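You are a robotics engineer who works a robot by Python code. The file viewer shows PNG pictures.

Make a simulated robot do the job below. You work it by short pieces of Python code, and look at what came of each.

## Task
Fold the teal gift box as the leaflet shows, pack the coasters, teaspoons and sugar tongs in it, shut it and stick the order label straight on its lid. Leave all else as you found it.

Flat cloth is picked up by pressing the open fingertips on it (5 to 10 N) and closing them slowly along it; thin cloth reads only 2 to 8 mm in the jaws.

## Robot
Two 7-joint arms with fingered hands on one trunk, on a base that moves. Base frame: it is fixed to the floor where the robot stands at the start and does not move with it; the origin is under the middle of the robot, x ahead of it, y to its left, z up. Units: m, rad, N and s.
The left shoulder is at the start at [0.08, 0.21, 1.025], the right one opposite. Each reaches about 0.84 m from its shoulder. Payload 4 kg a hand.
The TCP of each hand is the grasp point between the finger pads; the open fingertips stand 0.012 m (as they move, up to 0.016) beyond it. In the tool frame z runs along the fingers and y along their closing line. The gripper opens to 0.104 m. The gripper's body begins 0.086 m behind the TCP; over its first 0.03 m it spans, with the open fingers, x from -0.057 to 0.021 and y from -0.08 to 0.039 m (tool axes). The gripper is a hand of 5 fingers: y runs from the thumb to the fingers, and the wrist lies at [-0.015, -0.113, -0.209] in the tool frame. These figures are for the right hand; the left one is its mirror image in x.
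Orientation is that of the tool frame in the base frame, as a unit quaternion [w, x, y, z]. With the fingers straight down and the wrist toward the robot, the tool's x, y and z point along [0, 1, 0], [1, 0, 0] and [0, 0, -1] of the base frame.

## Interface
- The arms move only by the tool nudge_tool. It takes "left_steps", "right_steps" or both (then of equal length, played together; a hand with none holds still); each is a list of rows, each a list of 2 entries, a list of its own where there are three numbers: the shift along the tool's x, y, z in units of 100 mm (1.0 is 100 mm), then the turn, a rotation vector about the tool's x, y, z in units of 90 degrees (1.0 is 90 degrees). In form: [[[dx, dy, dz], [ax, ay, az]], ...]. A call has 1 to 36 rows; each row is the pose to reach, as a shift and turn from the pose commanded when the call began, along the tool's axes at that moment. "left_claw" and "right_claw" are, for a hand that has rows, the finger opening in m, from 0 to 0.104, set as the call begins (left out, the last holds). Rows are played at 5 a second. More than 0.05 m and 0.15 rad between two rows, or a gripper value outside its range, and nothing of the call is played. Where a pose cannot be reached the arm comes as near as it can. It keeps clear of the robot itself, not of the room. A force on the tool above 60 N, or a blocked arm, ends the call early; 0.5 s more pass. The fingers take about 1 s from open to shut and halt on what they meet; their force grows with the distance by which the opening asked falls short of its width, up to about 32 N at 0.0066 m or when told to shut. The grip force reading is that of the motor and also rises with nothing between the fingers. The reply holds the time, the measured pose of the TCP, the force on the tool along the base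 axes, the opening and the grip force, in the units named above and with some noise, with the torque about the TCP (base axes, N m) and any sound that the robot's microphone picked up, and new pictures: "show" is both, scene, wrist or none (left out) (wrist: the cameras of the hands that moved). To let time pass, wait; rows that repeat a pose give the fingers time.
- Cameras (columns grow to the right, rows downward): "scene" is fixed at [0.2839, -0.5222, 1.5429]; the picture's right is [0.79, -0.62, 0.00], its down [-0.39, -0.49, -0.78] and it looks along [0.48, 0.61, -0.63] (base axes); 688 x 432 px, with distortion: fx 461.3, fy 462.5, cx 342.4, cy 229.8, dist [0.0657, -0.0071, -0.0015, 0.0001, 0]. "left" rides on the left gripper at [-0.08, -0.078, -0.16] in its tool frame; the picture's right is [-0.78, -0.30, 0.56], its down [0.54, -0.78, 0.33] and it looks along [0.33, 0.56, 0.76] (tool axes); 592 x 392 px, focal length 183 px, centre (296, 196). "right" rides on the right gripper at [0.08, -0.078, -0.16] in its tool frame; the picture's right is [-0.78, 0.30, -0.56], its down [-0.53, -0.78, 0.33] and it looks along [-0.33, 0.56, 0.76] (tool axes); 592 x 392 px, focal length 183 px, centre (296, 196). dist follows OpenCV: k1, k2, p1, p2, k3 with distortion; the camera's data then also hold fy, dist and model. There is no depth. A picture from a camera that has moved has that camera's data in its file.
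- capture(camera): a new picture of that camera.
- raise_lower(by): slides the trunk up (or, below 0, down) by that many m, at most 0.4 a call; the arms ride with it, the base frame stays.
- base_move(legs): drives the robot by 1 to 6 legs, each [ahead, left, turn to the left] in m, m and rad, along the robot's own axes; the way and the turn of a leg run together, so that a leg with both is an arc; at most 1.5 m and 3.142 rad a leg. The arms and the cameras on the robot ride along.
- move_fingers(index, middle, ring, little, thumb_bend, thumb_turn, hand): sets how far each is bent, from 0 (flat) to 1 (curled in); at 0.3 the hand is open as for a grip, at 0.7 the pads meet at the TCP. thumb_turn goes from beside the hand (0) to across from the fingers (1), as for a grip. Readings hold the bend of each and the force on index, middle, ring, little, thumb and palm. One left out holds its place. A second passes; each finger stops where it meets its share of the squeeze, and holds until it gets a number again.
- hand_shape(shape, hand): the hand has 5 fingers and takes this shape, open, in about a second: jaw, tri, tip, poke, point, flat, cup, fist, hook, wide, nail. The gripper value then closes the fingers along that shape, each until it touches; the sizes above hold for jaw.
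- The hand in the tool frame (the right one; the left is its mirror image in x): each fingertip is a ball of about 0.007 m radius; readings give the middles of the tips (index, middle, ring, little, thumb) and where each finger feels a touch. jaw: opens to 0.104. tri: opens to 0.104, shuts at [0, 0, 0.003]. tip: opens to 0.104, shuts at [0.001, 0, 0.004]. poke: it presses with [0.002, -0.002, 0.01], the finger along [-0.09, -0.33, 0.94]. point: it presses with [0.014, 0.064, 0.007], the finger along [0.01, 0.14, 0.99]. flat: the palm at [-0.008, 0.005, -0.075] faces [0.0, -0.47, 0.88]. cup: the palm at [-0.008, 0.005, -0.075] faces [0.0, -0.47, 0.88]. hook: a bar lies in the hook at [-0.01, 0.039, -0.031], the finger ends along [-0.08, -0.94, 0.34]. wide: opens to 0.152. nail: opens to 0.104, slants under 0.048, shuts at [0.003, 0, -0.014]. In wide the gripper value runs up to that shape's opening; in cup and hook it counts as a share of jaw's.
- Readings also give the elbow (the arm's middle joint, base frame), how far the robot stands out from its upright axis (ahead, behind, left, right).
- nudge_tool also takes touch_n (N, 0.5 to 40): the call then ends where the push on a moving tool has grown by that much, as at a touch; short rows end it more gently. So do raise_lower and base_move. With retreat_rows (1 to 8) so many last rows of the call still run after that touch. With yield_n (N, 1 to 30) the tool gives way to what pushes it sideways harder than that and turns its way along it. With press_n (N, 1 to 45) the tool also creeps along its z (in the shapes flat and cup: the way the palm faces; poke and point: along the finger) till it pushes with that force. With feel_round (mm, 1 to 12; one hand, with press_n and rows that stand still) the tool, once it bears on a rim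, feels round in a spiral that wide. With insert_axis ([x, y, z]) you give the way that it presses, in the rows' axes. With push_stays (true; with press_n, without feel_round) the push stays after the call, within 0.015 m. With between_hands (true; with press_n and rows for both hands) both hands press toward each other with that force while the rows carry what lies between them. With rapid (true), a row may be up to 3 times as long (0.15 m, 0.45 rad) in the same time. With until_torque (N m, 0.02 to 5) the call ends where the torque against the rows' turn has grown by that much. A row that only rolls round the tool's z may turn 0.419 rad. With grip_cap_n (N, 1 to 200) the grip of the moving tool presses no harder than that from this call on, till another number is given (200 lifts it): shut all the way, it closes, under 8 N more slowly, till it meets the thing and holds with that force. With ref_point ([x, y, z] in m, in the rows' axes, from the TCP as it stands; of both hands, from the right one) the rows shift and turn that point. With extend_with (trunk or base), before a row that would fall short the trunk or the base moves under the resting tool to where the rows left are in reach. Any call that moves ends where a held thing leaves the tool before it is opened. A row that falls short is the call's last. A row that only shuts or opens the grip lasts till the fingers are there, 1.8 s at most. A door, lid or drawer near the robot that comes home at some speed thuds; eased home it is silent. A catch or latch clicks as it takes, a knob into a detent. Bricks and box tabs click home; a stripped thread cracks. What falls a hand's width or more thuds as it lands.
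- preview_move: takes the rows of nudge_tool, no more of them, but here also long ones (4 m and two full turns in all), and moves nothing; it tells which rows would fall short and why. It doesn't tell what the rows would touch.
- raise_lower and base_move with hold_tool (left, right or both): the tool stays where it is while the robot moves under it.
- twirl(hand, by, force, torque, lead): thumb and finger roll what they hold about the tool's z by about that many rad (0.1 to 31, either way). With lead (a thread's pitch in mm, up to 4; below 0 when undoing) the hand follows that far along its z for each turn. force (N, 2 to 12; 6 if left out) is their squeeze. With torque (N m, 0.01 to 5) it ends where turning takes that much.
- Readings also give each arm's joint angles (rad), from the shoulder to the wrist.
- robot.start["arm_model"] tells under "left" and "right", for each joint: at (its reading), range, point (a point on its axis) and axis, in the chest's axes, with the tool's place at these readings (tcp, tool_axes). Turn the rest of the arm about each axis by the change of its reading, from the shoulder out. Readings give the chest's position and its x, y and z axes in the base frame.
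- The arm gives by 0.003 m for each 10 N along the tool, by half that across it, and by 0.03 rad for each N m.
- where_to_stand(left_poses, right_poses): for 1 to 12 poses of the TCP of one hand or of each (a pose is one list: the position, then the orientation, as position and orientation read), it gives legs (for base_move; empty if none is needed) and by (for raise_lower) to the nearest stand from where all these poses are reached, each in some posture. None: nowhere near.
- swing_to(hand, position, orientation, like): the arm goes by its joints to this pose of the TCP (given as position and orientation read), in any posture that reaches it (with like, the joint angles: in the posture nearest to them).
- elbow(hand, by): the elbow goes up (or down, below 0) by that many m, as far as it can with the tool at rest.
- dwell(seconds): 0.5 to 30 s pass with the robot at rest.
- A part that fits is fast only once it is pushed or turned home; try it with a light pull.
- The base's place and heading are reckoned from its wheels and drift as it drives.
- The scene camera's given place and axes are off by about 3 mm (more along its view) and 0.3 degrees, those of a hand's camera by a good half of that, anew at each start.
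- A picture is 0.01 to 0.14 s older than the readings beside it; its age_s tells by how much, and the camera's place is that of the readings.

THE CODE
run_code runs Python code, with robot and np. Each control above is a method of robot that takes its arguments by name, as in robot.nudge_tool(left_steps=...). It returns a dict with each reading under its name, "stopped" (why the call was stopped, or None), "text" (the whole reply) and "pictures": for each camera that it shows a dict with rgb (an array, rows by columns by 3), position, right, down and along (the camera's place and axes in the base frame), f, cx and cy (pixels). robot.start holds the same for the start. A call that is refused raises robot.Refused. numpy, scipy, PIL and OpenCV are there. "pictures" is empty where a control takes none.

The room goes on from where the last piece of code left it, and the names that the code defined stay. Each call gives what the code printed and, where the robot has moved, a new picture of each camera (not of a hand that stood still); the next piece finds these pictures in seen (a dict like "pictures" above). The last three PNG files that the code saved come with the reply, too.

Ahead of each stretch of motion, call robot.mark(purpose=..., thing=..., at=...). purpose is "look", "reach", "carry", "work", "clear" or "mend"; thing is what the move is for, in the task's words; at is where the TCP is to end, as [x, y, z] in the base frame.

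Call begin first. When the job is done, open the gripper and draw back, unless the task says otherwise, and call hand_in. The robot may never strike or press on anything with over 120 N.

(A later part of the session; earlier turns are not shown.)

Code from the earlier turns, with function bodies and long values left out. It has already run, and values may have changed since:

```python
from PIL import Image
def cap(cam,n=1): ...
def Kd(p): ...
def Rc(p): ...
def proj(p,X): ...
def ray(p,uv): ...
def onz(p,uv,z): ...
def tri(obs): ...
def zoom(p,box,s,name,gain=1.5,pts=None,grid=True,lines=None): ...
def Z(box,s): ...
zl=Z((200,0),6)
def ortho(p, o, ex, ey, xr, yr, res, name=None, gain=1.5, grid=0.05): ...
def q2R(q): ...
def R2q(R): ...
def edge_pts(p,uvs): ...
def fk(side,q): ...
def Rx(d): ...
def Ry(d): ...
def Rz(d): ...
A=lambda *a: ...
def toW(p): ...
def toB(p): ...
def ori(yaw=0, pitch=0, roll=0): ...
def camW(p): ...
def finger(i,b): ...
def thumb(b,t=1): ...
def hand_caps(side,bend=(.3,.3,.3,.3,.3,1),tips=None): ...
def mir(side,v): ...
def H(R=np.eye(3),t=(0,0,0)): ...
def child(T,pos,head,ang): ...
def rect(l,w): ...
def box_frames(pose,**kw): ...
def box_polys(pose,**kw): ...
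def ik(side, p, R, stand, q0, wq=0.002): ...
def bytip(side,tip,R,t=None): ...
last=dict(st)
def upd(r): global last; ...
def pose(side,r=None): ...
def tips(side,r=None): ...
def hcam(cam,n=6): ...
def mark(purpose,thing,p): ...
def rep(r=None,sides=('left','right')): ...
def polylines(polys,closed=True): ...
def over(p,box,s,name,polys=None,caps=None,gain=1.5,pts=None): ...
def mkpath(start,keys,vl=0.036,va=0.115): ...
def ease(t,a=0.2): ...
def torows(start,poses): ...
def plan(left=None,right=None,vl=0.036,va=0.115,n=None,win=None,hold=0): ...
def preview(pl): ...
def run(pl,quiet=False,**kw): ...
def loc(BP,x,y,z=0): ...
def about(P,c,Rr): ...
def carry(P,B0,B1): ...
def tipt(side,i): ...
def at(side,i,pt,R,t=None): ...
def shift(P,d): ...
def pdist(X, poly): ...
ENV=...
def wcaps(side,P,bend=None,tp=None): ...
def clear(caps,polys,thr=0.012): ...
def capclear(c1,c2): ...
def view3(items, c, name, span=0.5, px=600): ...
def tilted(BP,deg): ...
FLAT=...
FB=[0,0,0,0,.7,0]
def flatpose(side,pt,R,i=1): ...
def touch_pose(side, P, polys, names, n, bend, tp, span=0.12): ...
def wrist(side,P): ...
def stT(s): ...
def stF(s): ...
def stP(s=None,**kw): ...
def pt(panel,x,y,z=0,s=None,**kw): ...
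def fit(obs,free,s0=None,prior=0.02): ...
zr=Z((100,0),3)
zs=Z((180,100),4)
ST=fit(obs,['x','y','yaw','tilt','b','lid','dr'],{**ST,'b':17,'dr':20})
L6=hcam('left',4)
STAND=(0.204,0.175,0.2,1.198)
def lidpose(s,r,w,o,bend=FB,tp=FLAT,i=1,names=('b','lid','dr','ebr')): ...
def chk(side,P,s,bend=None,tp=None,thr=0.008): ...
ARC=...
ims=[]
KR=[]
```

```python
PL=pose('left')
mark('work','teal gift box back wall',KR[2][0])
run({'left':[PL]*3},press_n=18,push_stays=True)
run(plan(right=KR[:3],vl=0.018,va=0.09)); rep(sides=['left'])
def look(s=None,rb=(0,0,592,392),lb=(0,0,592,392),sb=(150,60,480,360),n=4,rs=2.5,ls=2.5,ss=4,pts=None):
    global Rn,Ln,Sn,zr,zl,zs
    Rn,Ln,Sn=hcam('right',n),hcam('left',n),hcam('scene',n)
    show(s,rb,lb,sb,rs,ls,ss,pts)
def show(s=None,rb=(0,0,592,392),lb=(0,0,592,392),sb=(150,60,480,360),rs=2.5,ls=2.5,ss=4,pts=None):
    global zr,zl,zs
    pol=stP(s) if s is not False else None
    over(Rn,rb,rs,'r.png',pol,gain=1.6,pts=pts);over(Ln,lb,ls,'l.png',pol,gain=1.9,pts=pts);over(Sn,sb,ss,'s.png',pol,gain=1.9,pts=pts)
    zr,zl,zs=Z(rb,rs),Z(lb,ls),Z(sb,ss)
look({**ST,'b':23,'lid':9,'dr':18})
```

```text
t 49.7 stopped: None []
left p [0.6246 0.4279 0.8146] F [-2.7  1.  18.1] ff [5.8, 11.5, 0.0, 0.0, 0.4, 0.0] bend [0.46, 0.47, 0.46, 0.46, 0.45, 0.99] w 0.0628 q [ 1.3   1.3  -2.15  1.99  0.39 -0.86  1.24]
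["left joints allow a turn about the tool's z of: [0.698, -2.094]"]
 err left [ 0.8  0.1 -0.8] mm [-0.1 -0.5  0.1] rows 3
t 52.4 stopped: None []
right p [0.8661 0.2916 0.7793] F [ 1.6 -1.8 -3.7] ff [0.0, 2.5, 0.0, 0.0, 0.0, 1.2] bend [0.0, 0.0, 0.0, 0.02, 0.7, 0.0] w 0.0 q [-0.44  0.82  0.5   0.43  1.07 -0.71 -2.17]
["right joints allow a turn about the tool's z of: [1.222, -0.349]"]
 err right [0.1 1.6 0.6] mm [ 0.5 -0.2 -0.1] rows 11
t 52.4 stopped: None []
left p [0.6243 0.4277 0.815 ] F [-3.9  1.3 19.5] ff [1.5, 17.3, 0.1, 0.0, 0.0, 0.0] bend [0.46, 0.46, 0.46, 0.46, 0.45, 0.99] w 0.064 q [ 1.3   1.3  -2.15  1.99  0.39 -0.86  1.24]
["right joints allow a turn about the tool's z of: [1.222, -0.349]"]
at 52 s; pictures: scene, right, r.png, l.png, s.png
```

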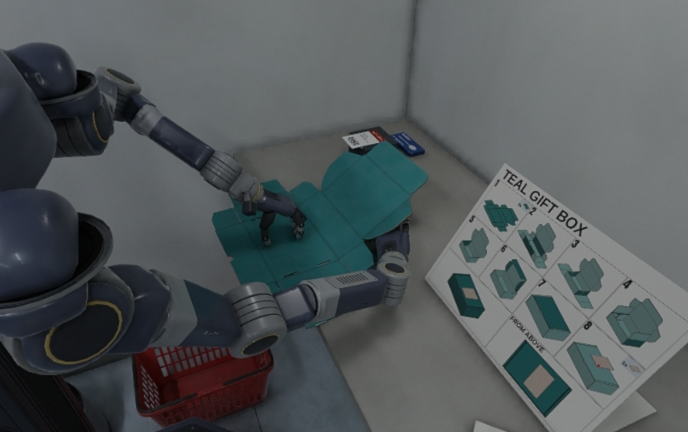

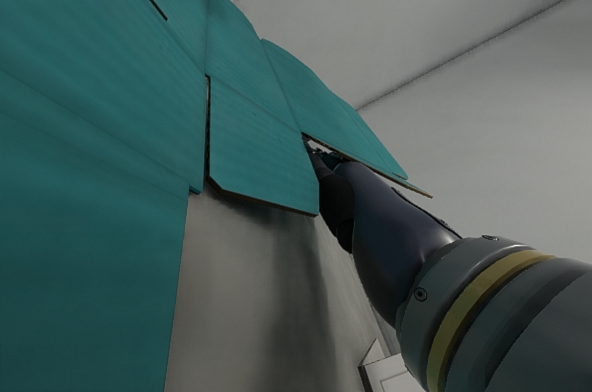

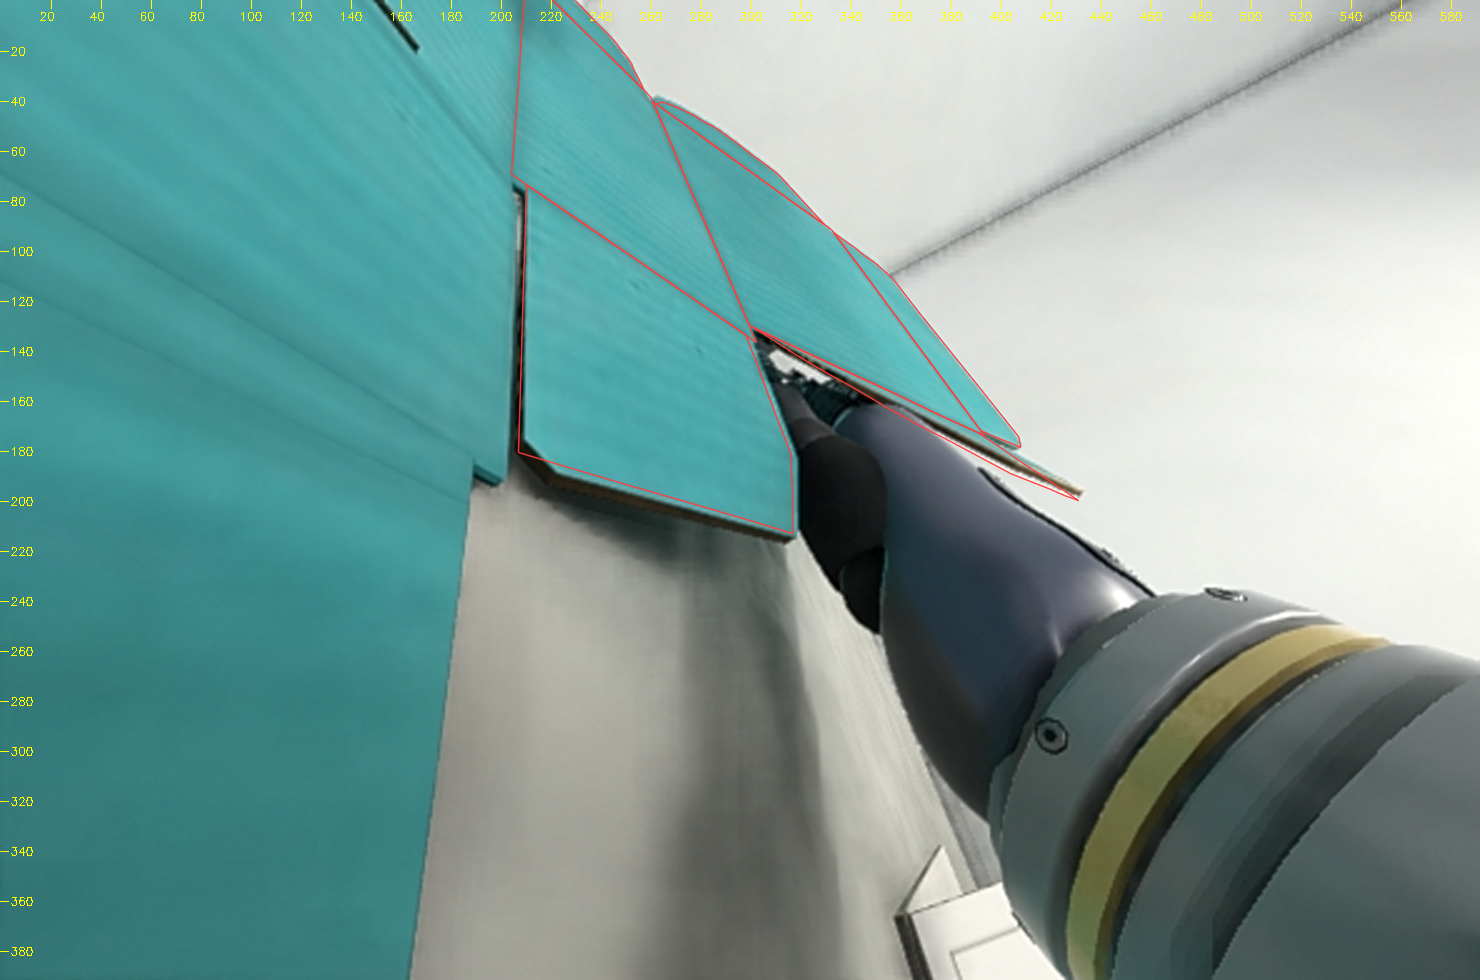

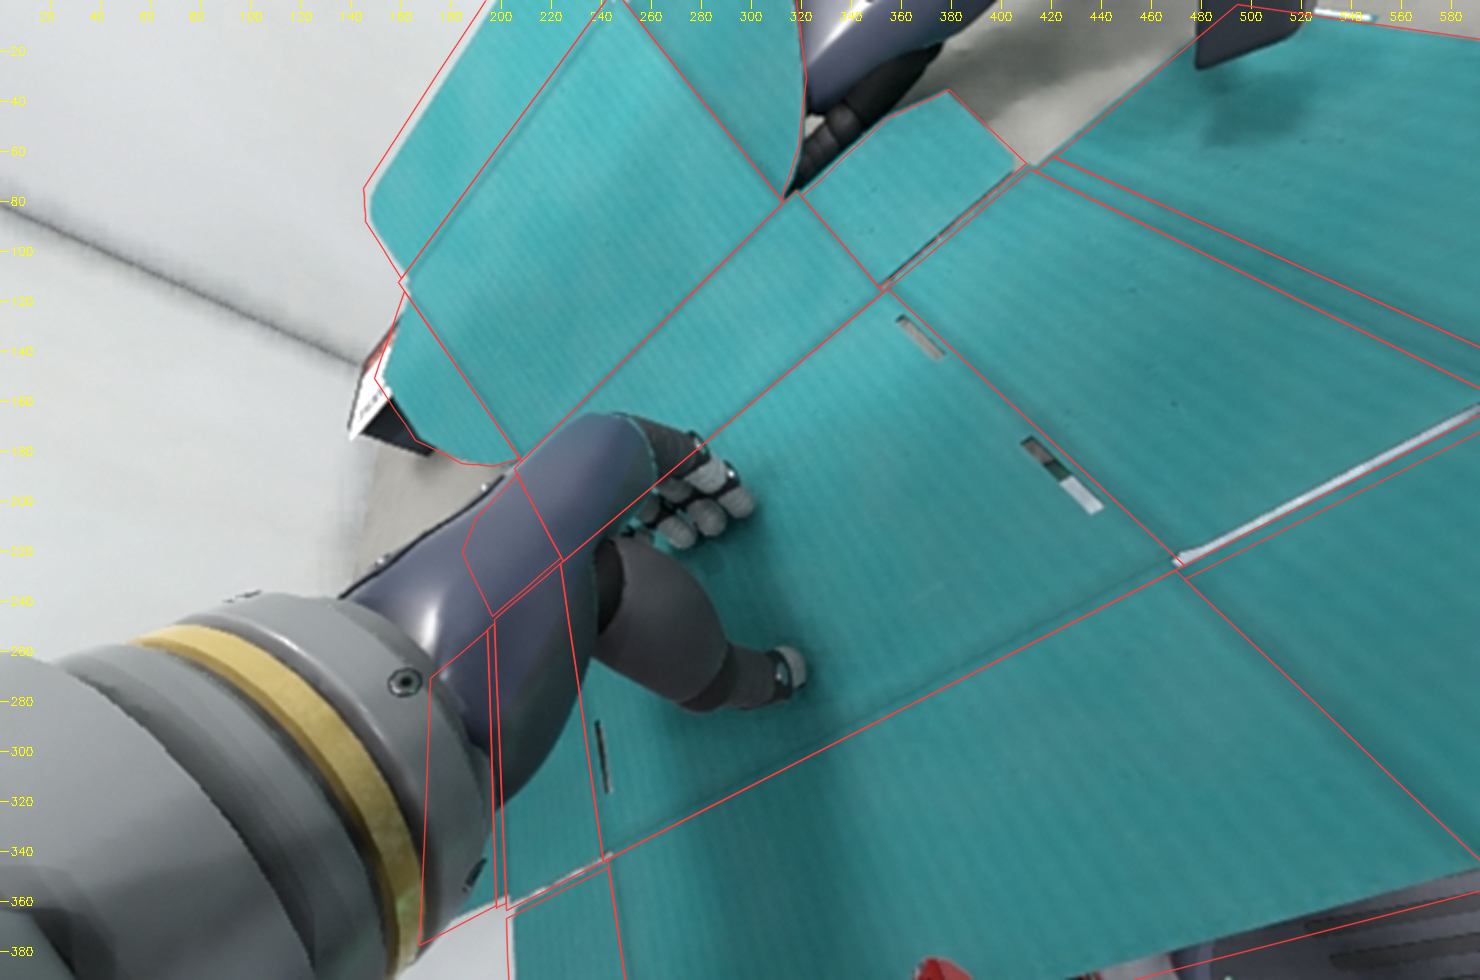

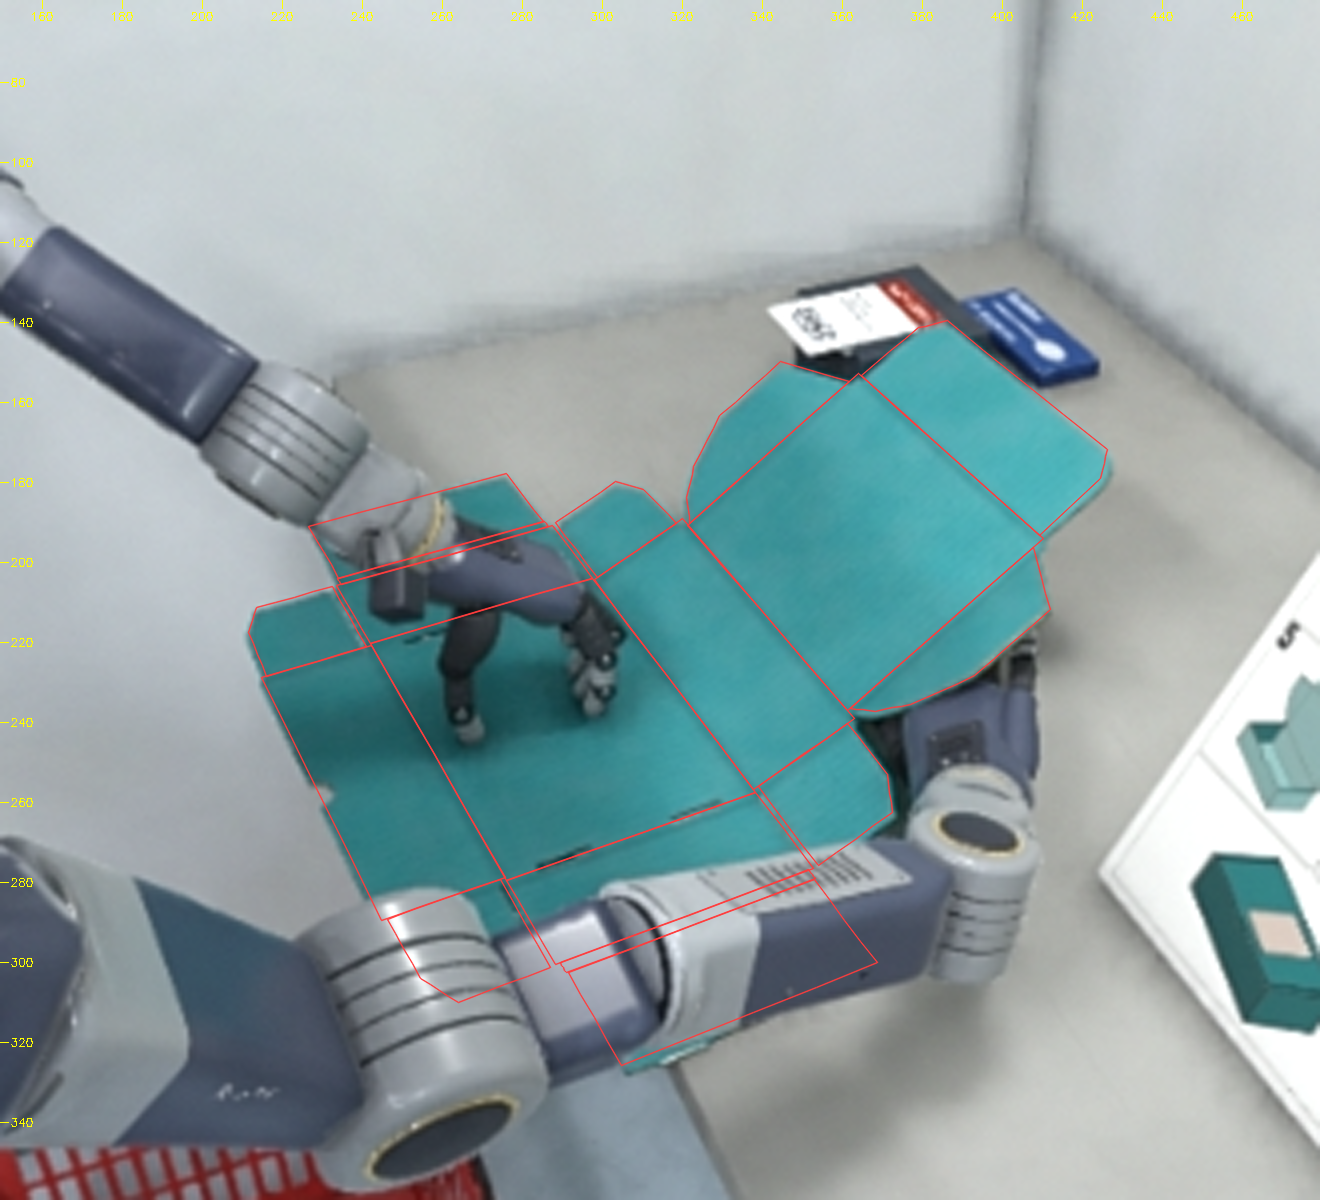

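```python
ST.update(b=23,lid=8,dr=20)
ARC=[(32,9,18,0.158,-0.058,(66,31,-18)),(41,8,15,0.148,-0.072,(70,29,-10)),(52,7,15,0.132,-0.082,(74,25,-2))]
KR=[]
for b_,l_,d_,r_,w_,o in ARC:
    s={**ST,'b':b_,'lid':l_,'dr':d_}
    P,who,rw=lidpose(s,r_,w_,o); KR.append(P)
    print(b_,who,np.round(rw,3),*chk('right',P,s,FB,FLAT,0.012),P[0]+P[1]@FLAT[4])
pl=plan(right=KR,vl=0.015,va=0.08); preview(pl)
PL=pose('left')
mark('work','teal gift box back wall',KR[-1][0])
run({'left':[PL]*3},press_n=28,push_stays=True)
run(pl); rep(sides=['left'])
look({**ST,'b':52,'lid':7,'dr':15})
```

```text
32 palm/dr [0.116 0.021] {'palm/dr': 0, 'th/lid': 4, 'th/dr': 4, 'f0/dr': 6, 'f0/lid': 6, 'palm/lid': 8, 'f1/dr': 11, 'f1/lid': 11} [-0.4   0.92  0.46  0.3   1.03 -0.77 -2.08] 0.0 [0.8103 0.3571 0.8441]
41 th/dr [0.102 0.024] {'th/dr': 0, 'palm/dr': 0, 'th/lid': 1, 'palm/lid': 2, 'f0/dr': 7, 'f0/lid': 7} [-0.38  0.99  0.41  0.24  0.96 -0.85 -1.89] 0.0 [0.8    0.3665 0.8615]
52 th/lid [ 0.103 -0.025] {'th/lid': 0, 'th/dr': 1, 'palm/dr': 6, 'palm/lid': 6} [-0.37  1.05  0.34  0.2   0.88 -0.95 -1.68] 0.0 [0.7876 0.3714 0.8788]
every row is in reach
right fingertips at the last pose, as now bent (base frame): [[0.902, 0.191, 0.872], [0.926, 0.193, 0.877], [0.941, 0.175, 0.877], [0.95, 0.141, 0.875], [0.855, 0.165, 0.877]]
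t 53.5 stopped: None []
left p [0.6239 0.4282 0.8144] F [-5.5  1.6 26.4] ff [11.3, 13.4, 0.0, 0.1, 1.9, 0.0] bend [0.47, 0.46, 0.46, 0.46, 0.48, 1.0] w 0.0606 q [ 1.3   1.29 -2.16  1.98  0.38 -0.86  1.24]
["left joints allow a turn about the tool's z of: [0.698, -2.094]"]
 err left [-0.3  0.5 -0.6] mm [-0.2 -0.4  0.2] rows 3
t 55.7 stopped: None []
right p [0.8236 0.3319 0.8135] F [ 3.4  1.2 -1.2] ff [0.0, 0.0, 0.0, 0.0, 3.1, 0.1] bend [0.01, 0.0, 0.0, 0.02, 0.7, 0.0] w 0.0 q [-0.37  1.05  0.35  0.21  0.88 -0.96 -1.68]
["right joints allow a turn about the tool's z of: [2.269, 0.0]"]
 err right [ 0.3 -0.6  0.3] mm [0.1 0.  0.1] rows 8
t 55.7 stopped: None []
left p [0.624  0.4287 0.8147] F [-7.   1.8 27.1] ff [6.7, 19.5, 0.0, 0.0, 0.8, 0.1] bend [0.46, 0.46, 0.46, 0.46, 0.49, 0.99] w 0.0602 q [ 1.3   1.29 -2.16  1.99  0.37 -0.86  1.24]
["right joints allow a turn about the tool's z of: [2.269, 0.0]"]
at 56 s; pictures: scene, right, left, r.png, l.png, s.png
```

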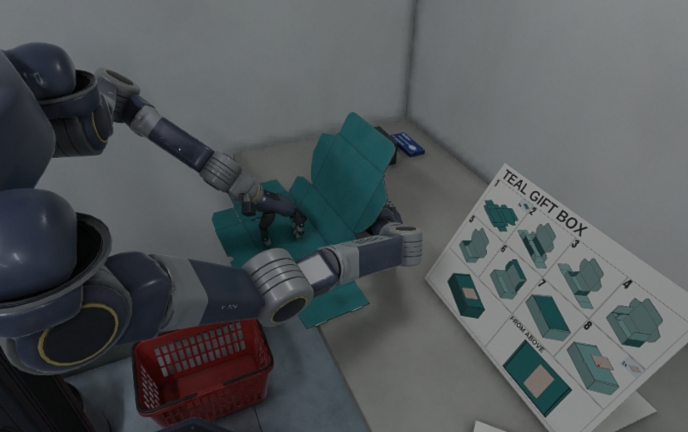

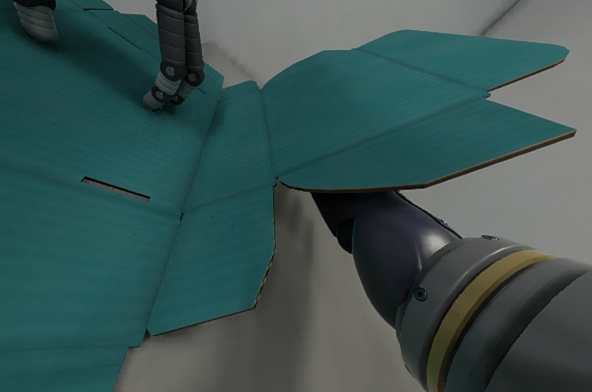

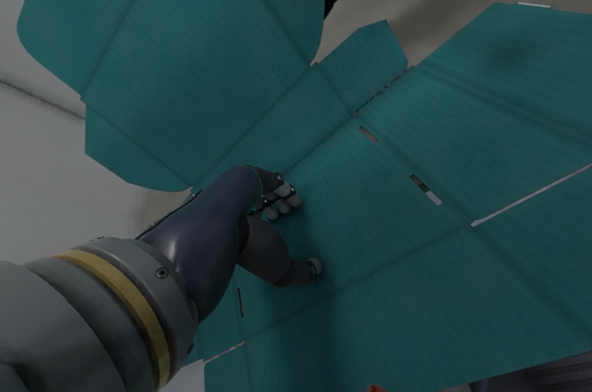

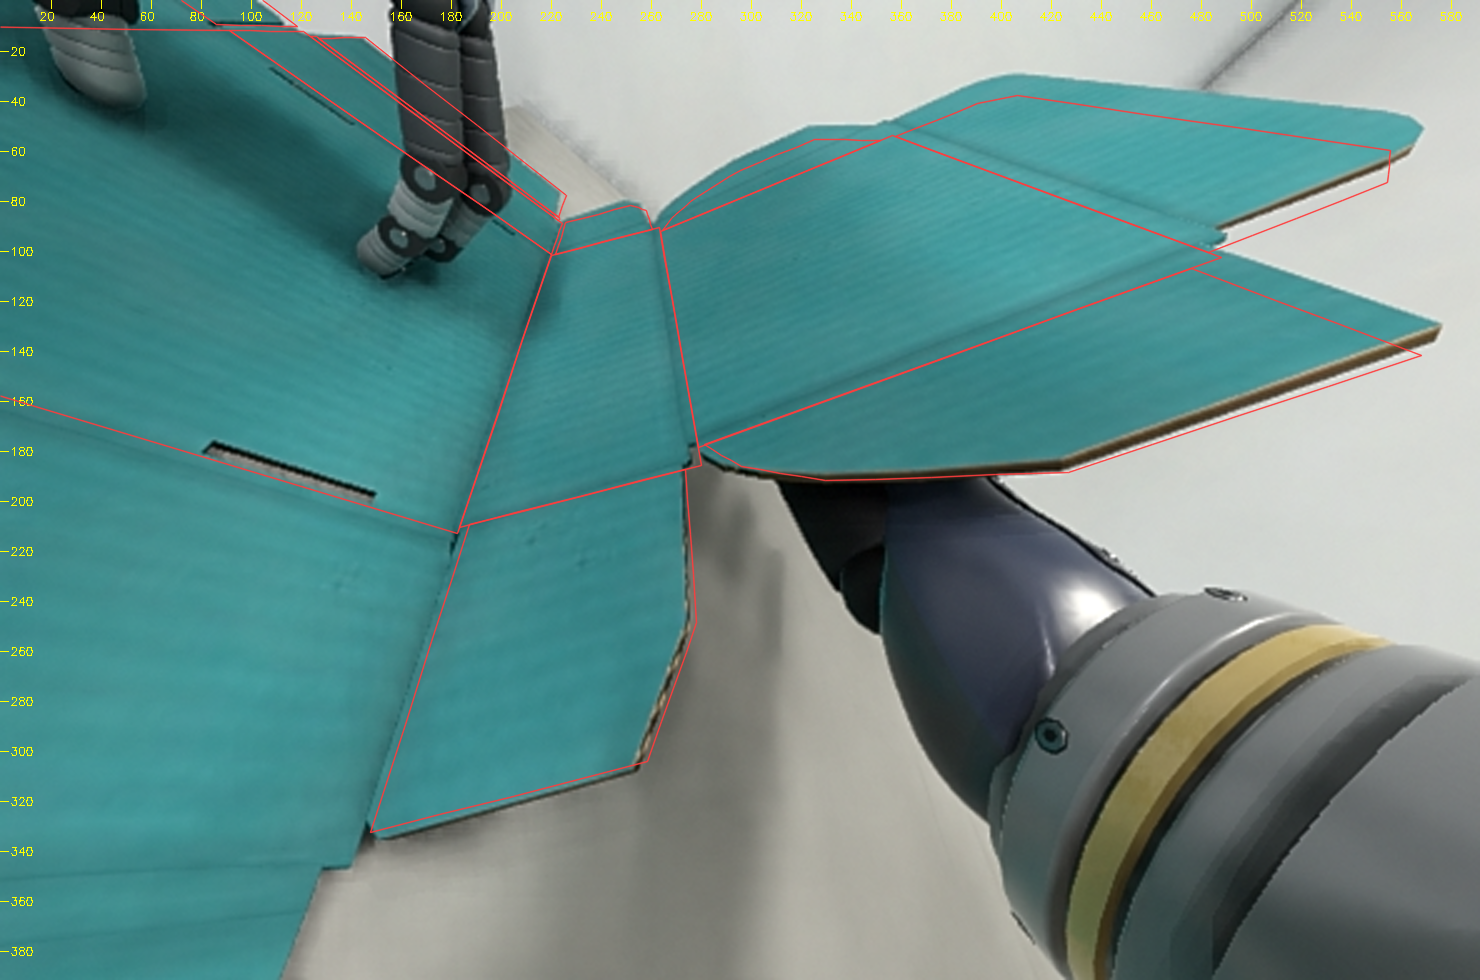

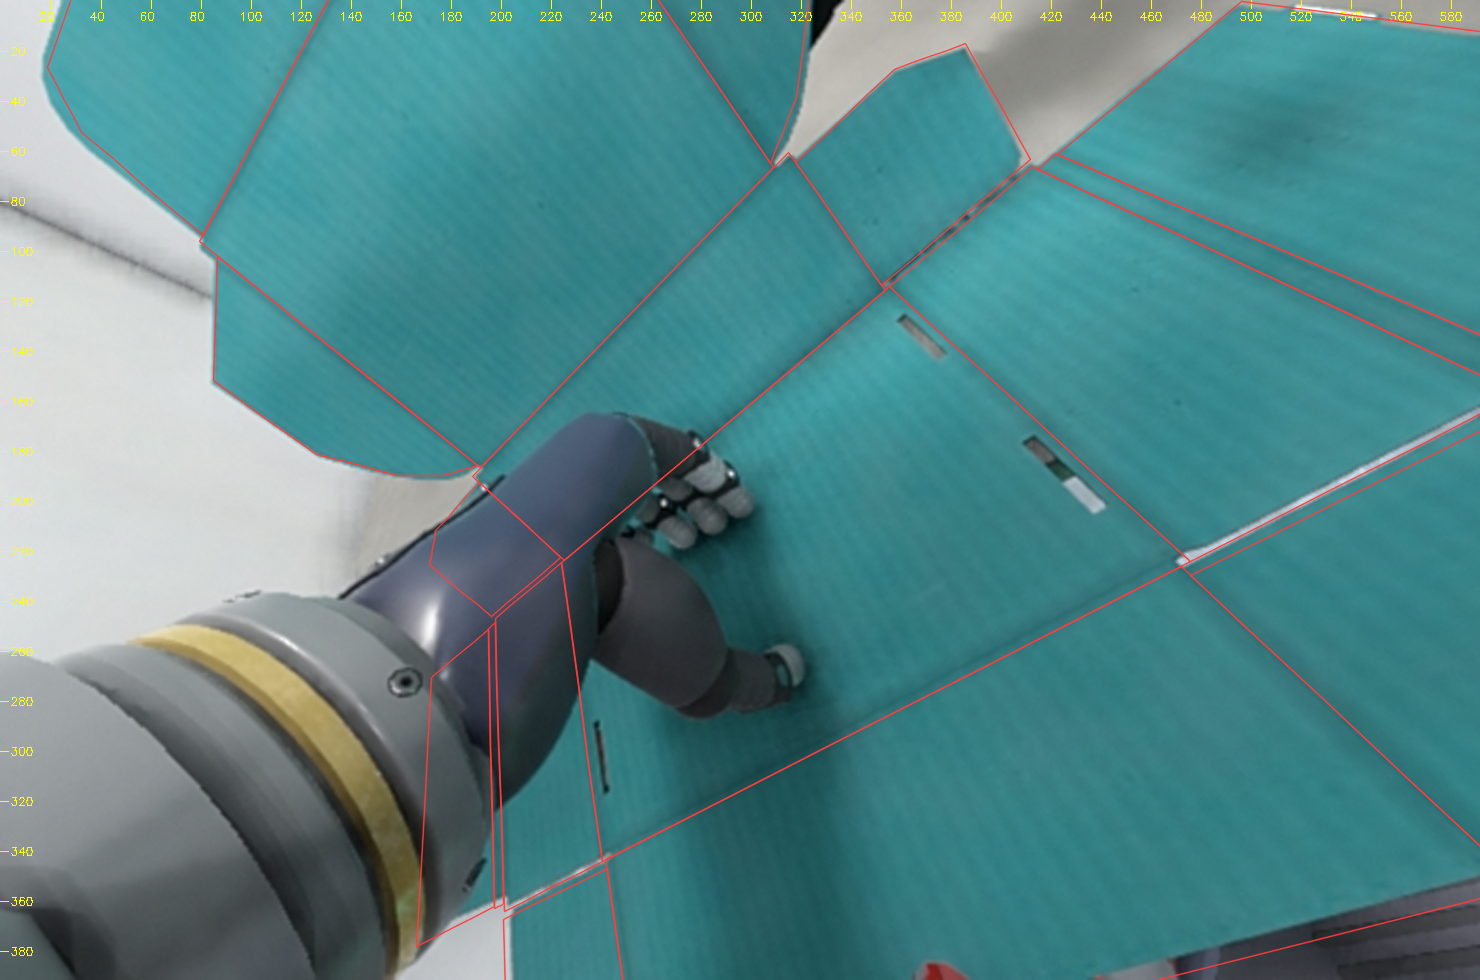

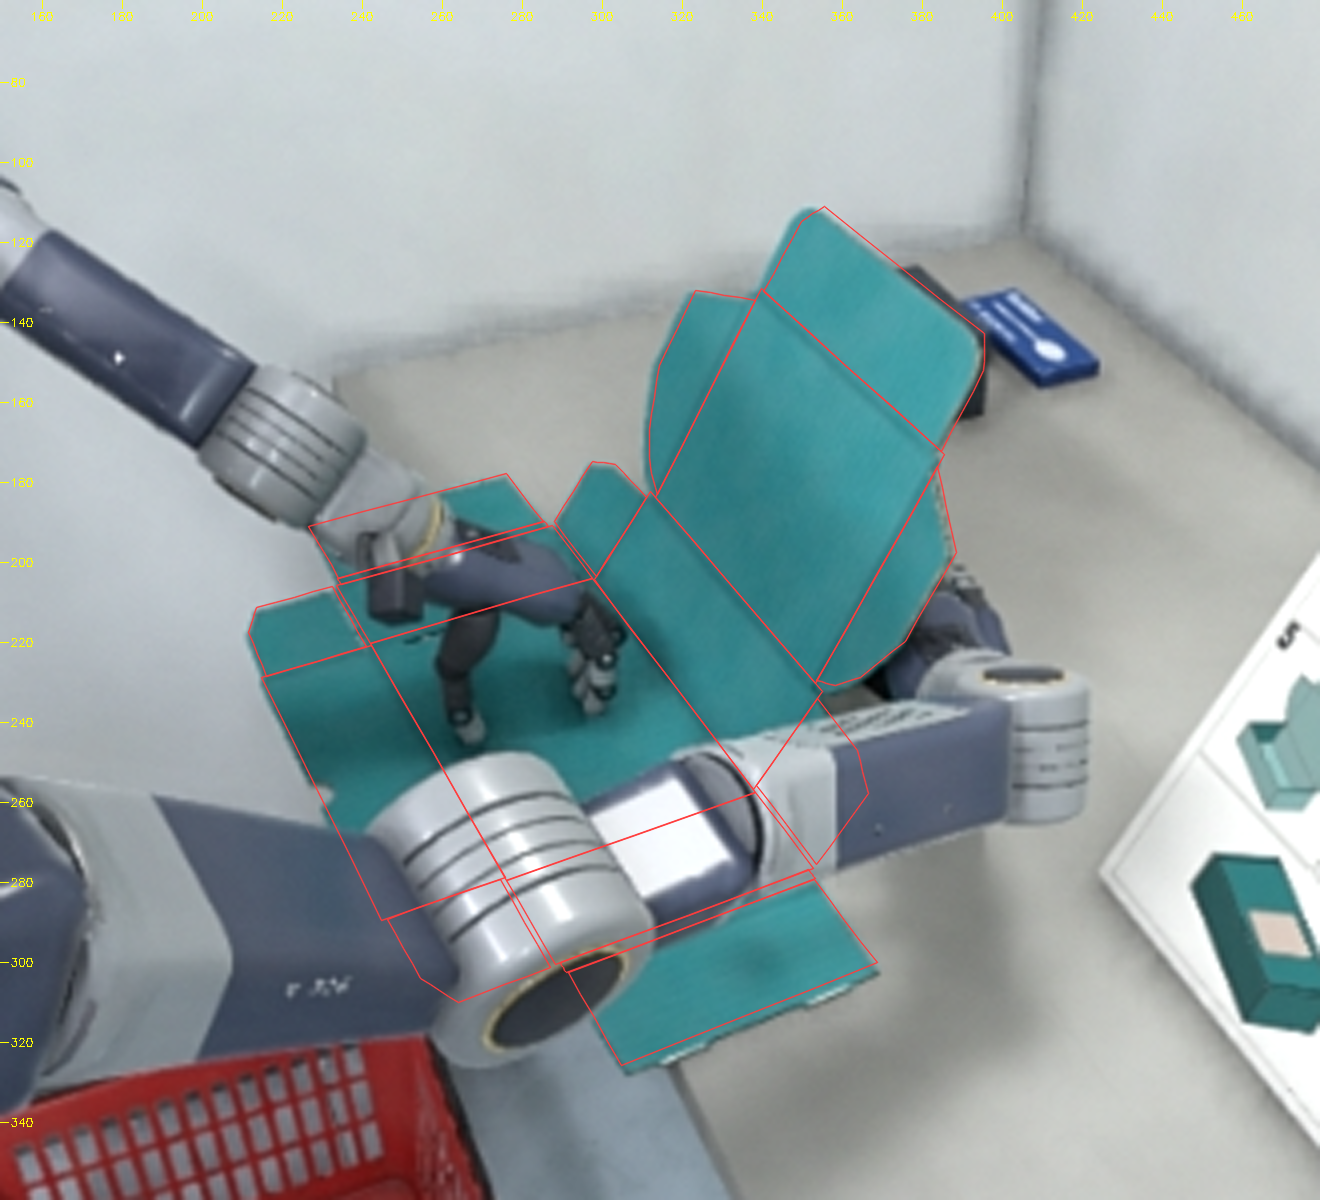

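```python
ST.update(b=52,lid=7,dr=14,tuck=3)
ARC=[(66,5,0.09,-0.034,(79,22,0)),(80,2,0.072,-0.038,(84,20,2)),(94,2,0.064,-0.04,(87,18,4)),(108,2,0.064,-0.04,(89,18,6))]
KR=[];CL=wcaps('left',pose('left'))
for b_,l_,r_,w_,o in ARC:
    s={**ST,'b':b_,'lid':l_}
    P,who,rw=lidpose(s,r_,w_,o,i=4); KR.append(P)
    print(b_,who,np.round(rw,3),*chk('right',P,s,FB,FLAT,0.012),P[0]+P[1]@FLAT[4],'L:',clear(CL,{k:v for k,v in stP(s).items() if k!='floor'},0.02),capclear(CL,wcaps('right',P,FB,FLAT)))
for b_ in (115,120,125): print(b_,clear(CL,{k:v for k,v in stP(b=b_,lid=3).items() if k!='floor'},0.02))
pl=plan(right=KR,vl=0.015,va=0.08); preview(pl)
view3([wcaps('right',P,FB,FLAT),CL,ENV,stP(s)],A(0.68,0.3,0.94),'s.png')
```

```text
66 th/lid [ 0.091 -0.034] {'th/lid': 0, 'th/dr': 4, 'th/b': 10} [-0.38  1.01  0.3   0.31  0.82 -1.09 -1.58] 0.0 [0.7641 0.3626 0.8817] L: {} (np.float64(0.106), 'palm/th')
80 th/b [ 0.072 -0.038] {'th/b': 0, 'th/lid': 0, 'th/dr': 8, 'th/ebr': 11} [-0.38  1.04  0.28  0.24  0.81 -1.14 -1.61] 0.0 [0.7413 0.3651 0.871 ] L: {} (np.float64(0.085), 'f0/th')
94 th/b [ 0.064 -0.04 ] {'th/b': 0, 'th/lid': 5} [-0.39  1.05  0.26  0.23  0.79 -1.18 -1.59] 0.0 [0.7243 0.3659 0.8658] L: {} (np.float64(0.071), 'f0/th')
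108 th/b [ 0.064 -0.04 ] {'th/b': 0, 'th/lid': 5} [-0.4   1.02  0.25  0.27  0.79 -1.24 -1.57] 0.0 [0.7088 0.3649 0.8646] L: {'palm/lid': 17, 'f1/lid': 20} (np.float64(0.06), 'f0/th')
115 {'palm/lid': 3, 'f1/lid': 7, 'f2/lid': 7, 'f3/lid': 9, 'f0/lid': 11, 'f1/b': 18, 'f2/b': 18, 'f3/b': 20}
120 {'palm/lid': -7, 'f1/lid': -3, 'f2/lid': -2, 'f3/lid': -1, 'f0/lid': 2, 'wrist/tuck': 3, 'f1/b': 12, 'f2/b': 12, 'flange/lid': 13, 'f3/b': 14, 'flange/tuck': 15, 'f0/b': 15}
125 {'wrist/tuck': -22, 'palm/lid': -14, 'f1/lid': -9, 'f2/lid': -9, 'f3/lid': -9, 'f0/lid': -7, 'flange/tuck': -6, 'flange/lid': -6, 'f1/b': 6, 'f2/b': 6, 'f3/b': 8, 'f0/b': 9, 'cam/tuck': 13, 'th/lid': 20, 'cam/lid': 20}
every row is in reach
right fingertips at the last pose, as now bent (base frame): [[0.813, 0.216, 0.846], [0.837, 0.223, 0.846], [0.856, 0.21, 0.846], [0.874, 0.179, 0.844], [0.778, 0.179, 0.862]]
at 56 s; pictures: scene, s.png
```

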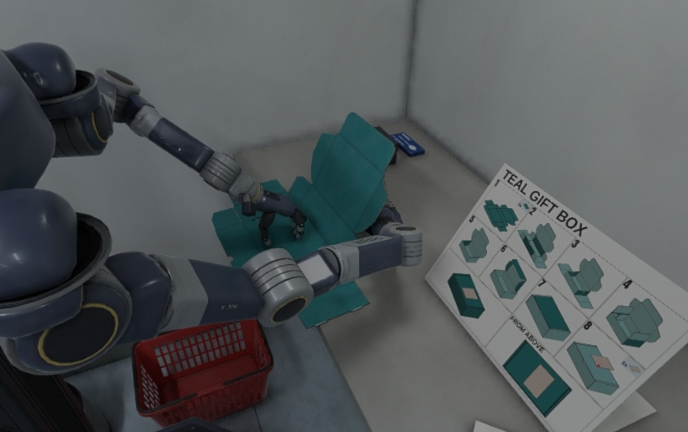

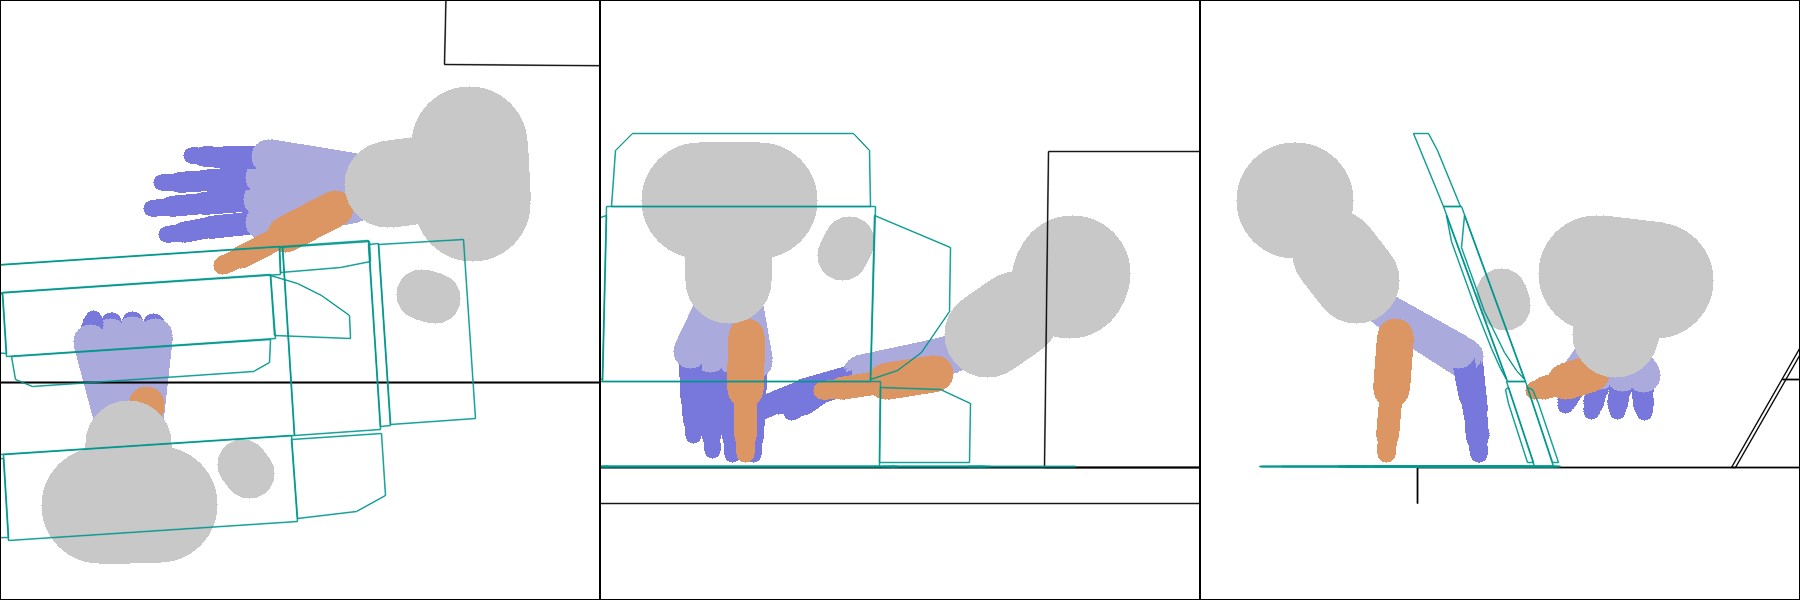

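```python
s={**ST,'b':112,'lid':2}; KR[-1]=lidpose(s,0.064,-0.04,(89,18,6),i=4)[0]
mark('work','teal gift box back wall',KR[-1][0])
run(plan(right=KR,vl=0.015,va=0.08)); rep(sides=['left'])
look({**ST,'b':110,'lid':2})
```

```text
t 57.9 stopped: None []
right p [0.7404 0.3289 0.7979] F [ 4.2 -0.5  1.3] ff [0.0, 0.1, 0.1, 0.0, 3.5, 0.1] bend [0.01, 0.0, 0.0, 0.02, 0.7, 0.01] w 0.0962 q [-0.42  0.99  0.26  0.34  0.78 -1.25 -1.54]
["right joints allow a turn about the tool's z of: [2.618, 0.0]"]
 err right [0.1 1.  1.1] mm [-0.2  0.1 -0.3] rows 8
t 57.9 stopped: None []
left p [0.6243 0.4285 0.8148] F [-4.6  1.9 28.4] ff [2.5, 21.5, 0.1, 0.0, 5.1, 0.0] bend [0.45, 0.46, 0.46, 0.46, 0.46, 0.99] w 0.0621 q [ 1.3   1.29 -2.15  1.99  0.38 -0.86  1.24]
["right joints allow a turn about the tool's z of: [2.618, 0.0]"]
at 58 s; pictures: scene, right, r.png, l.png, s.png
```

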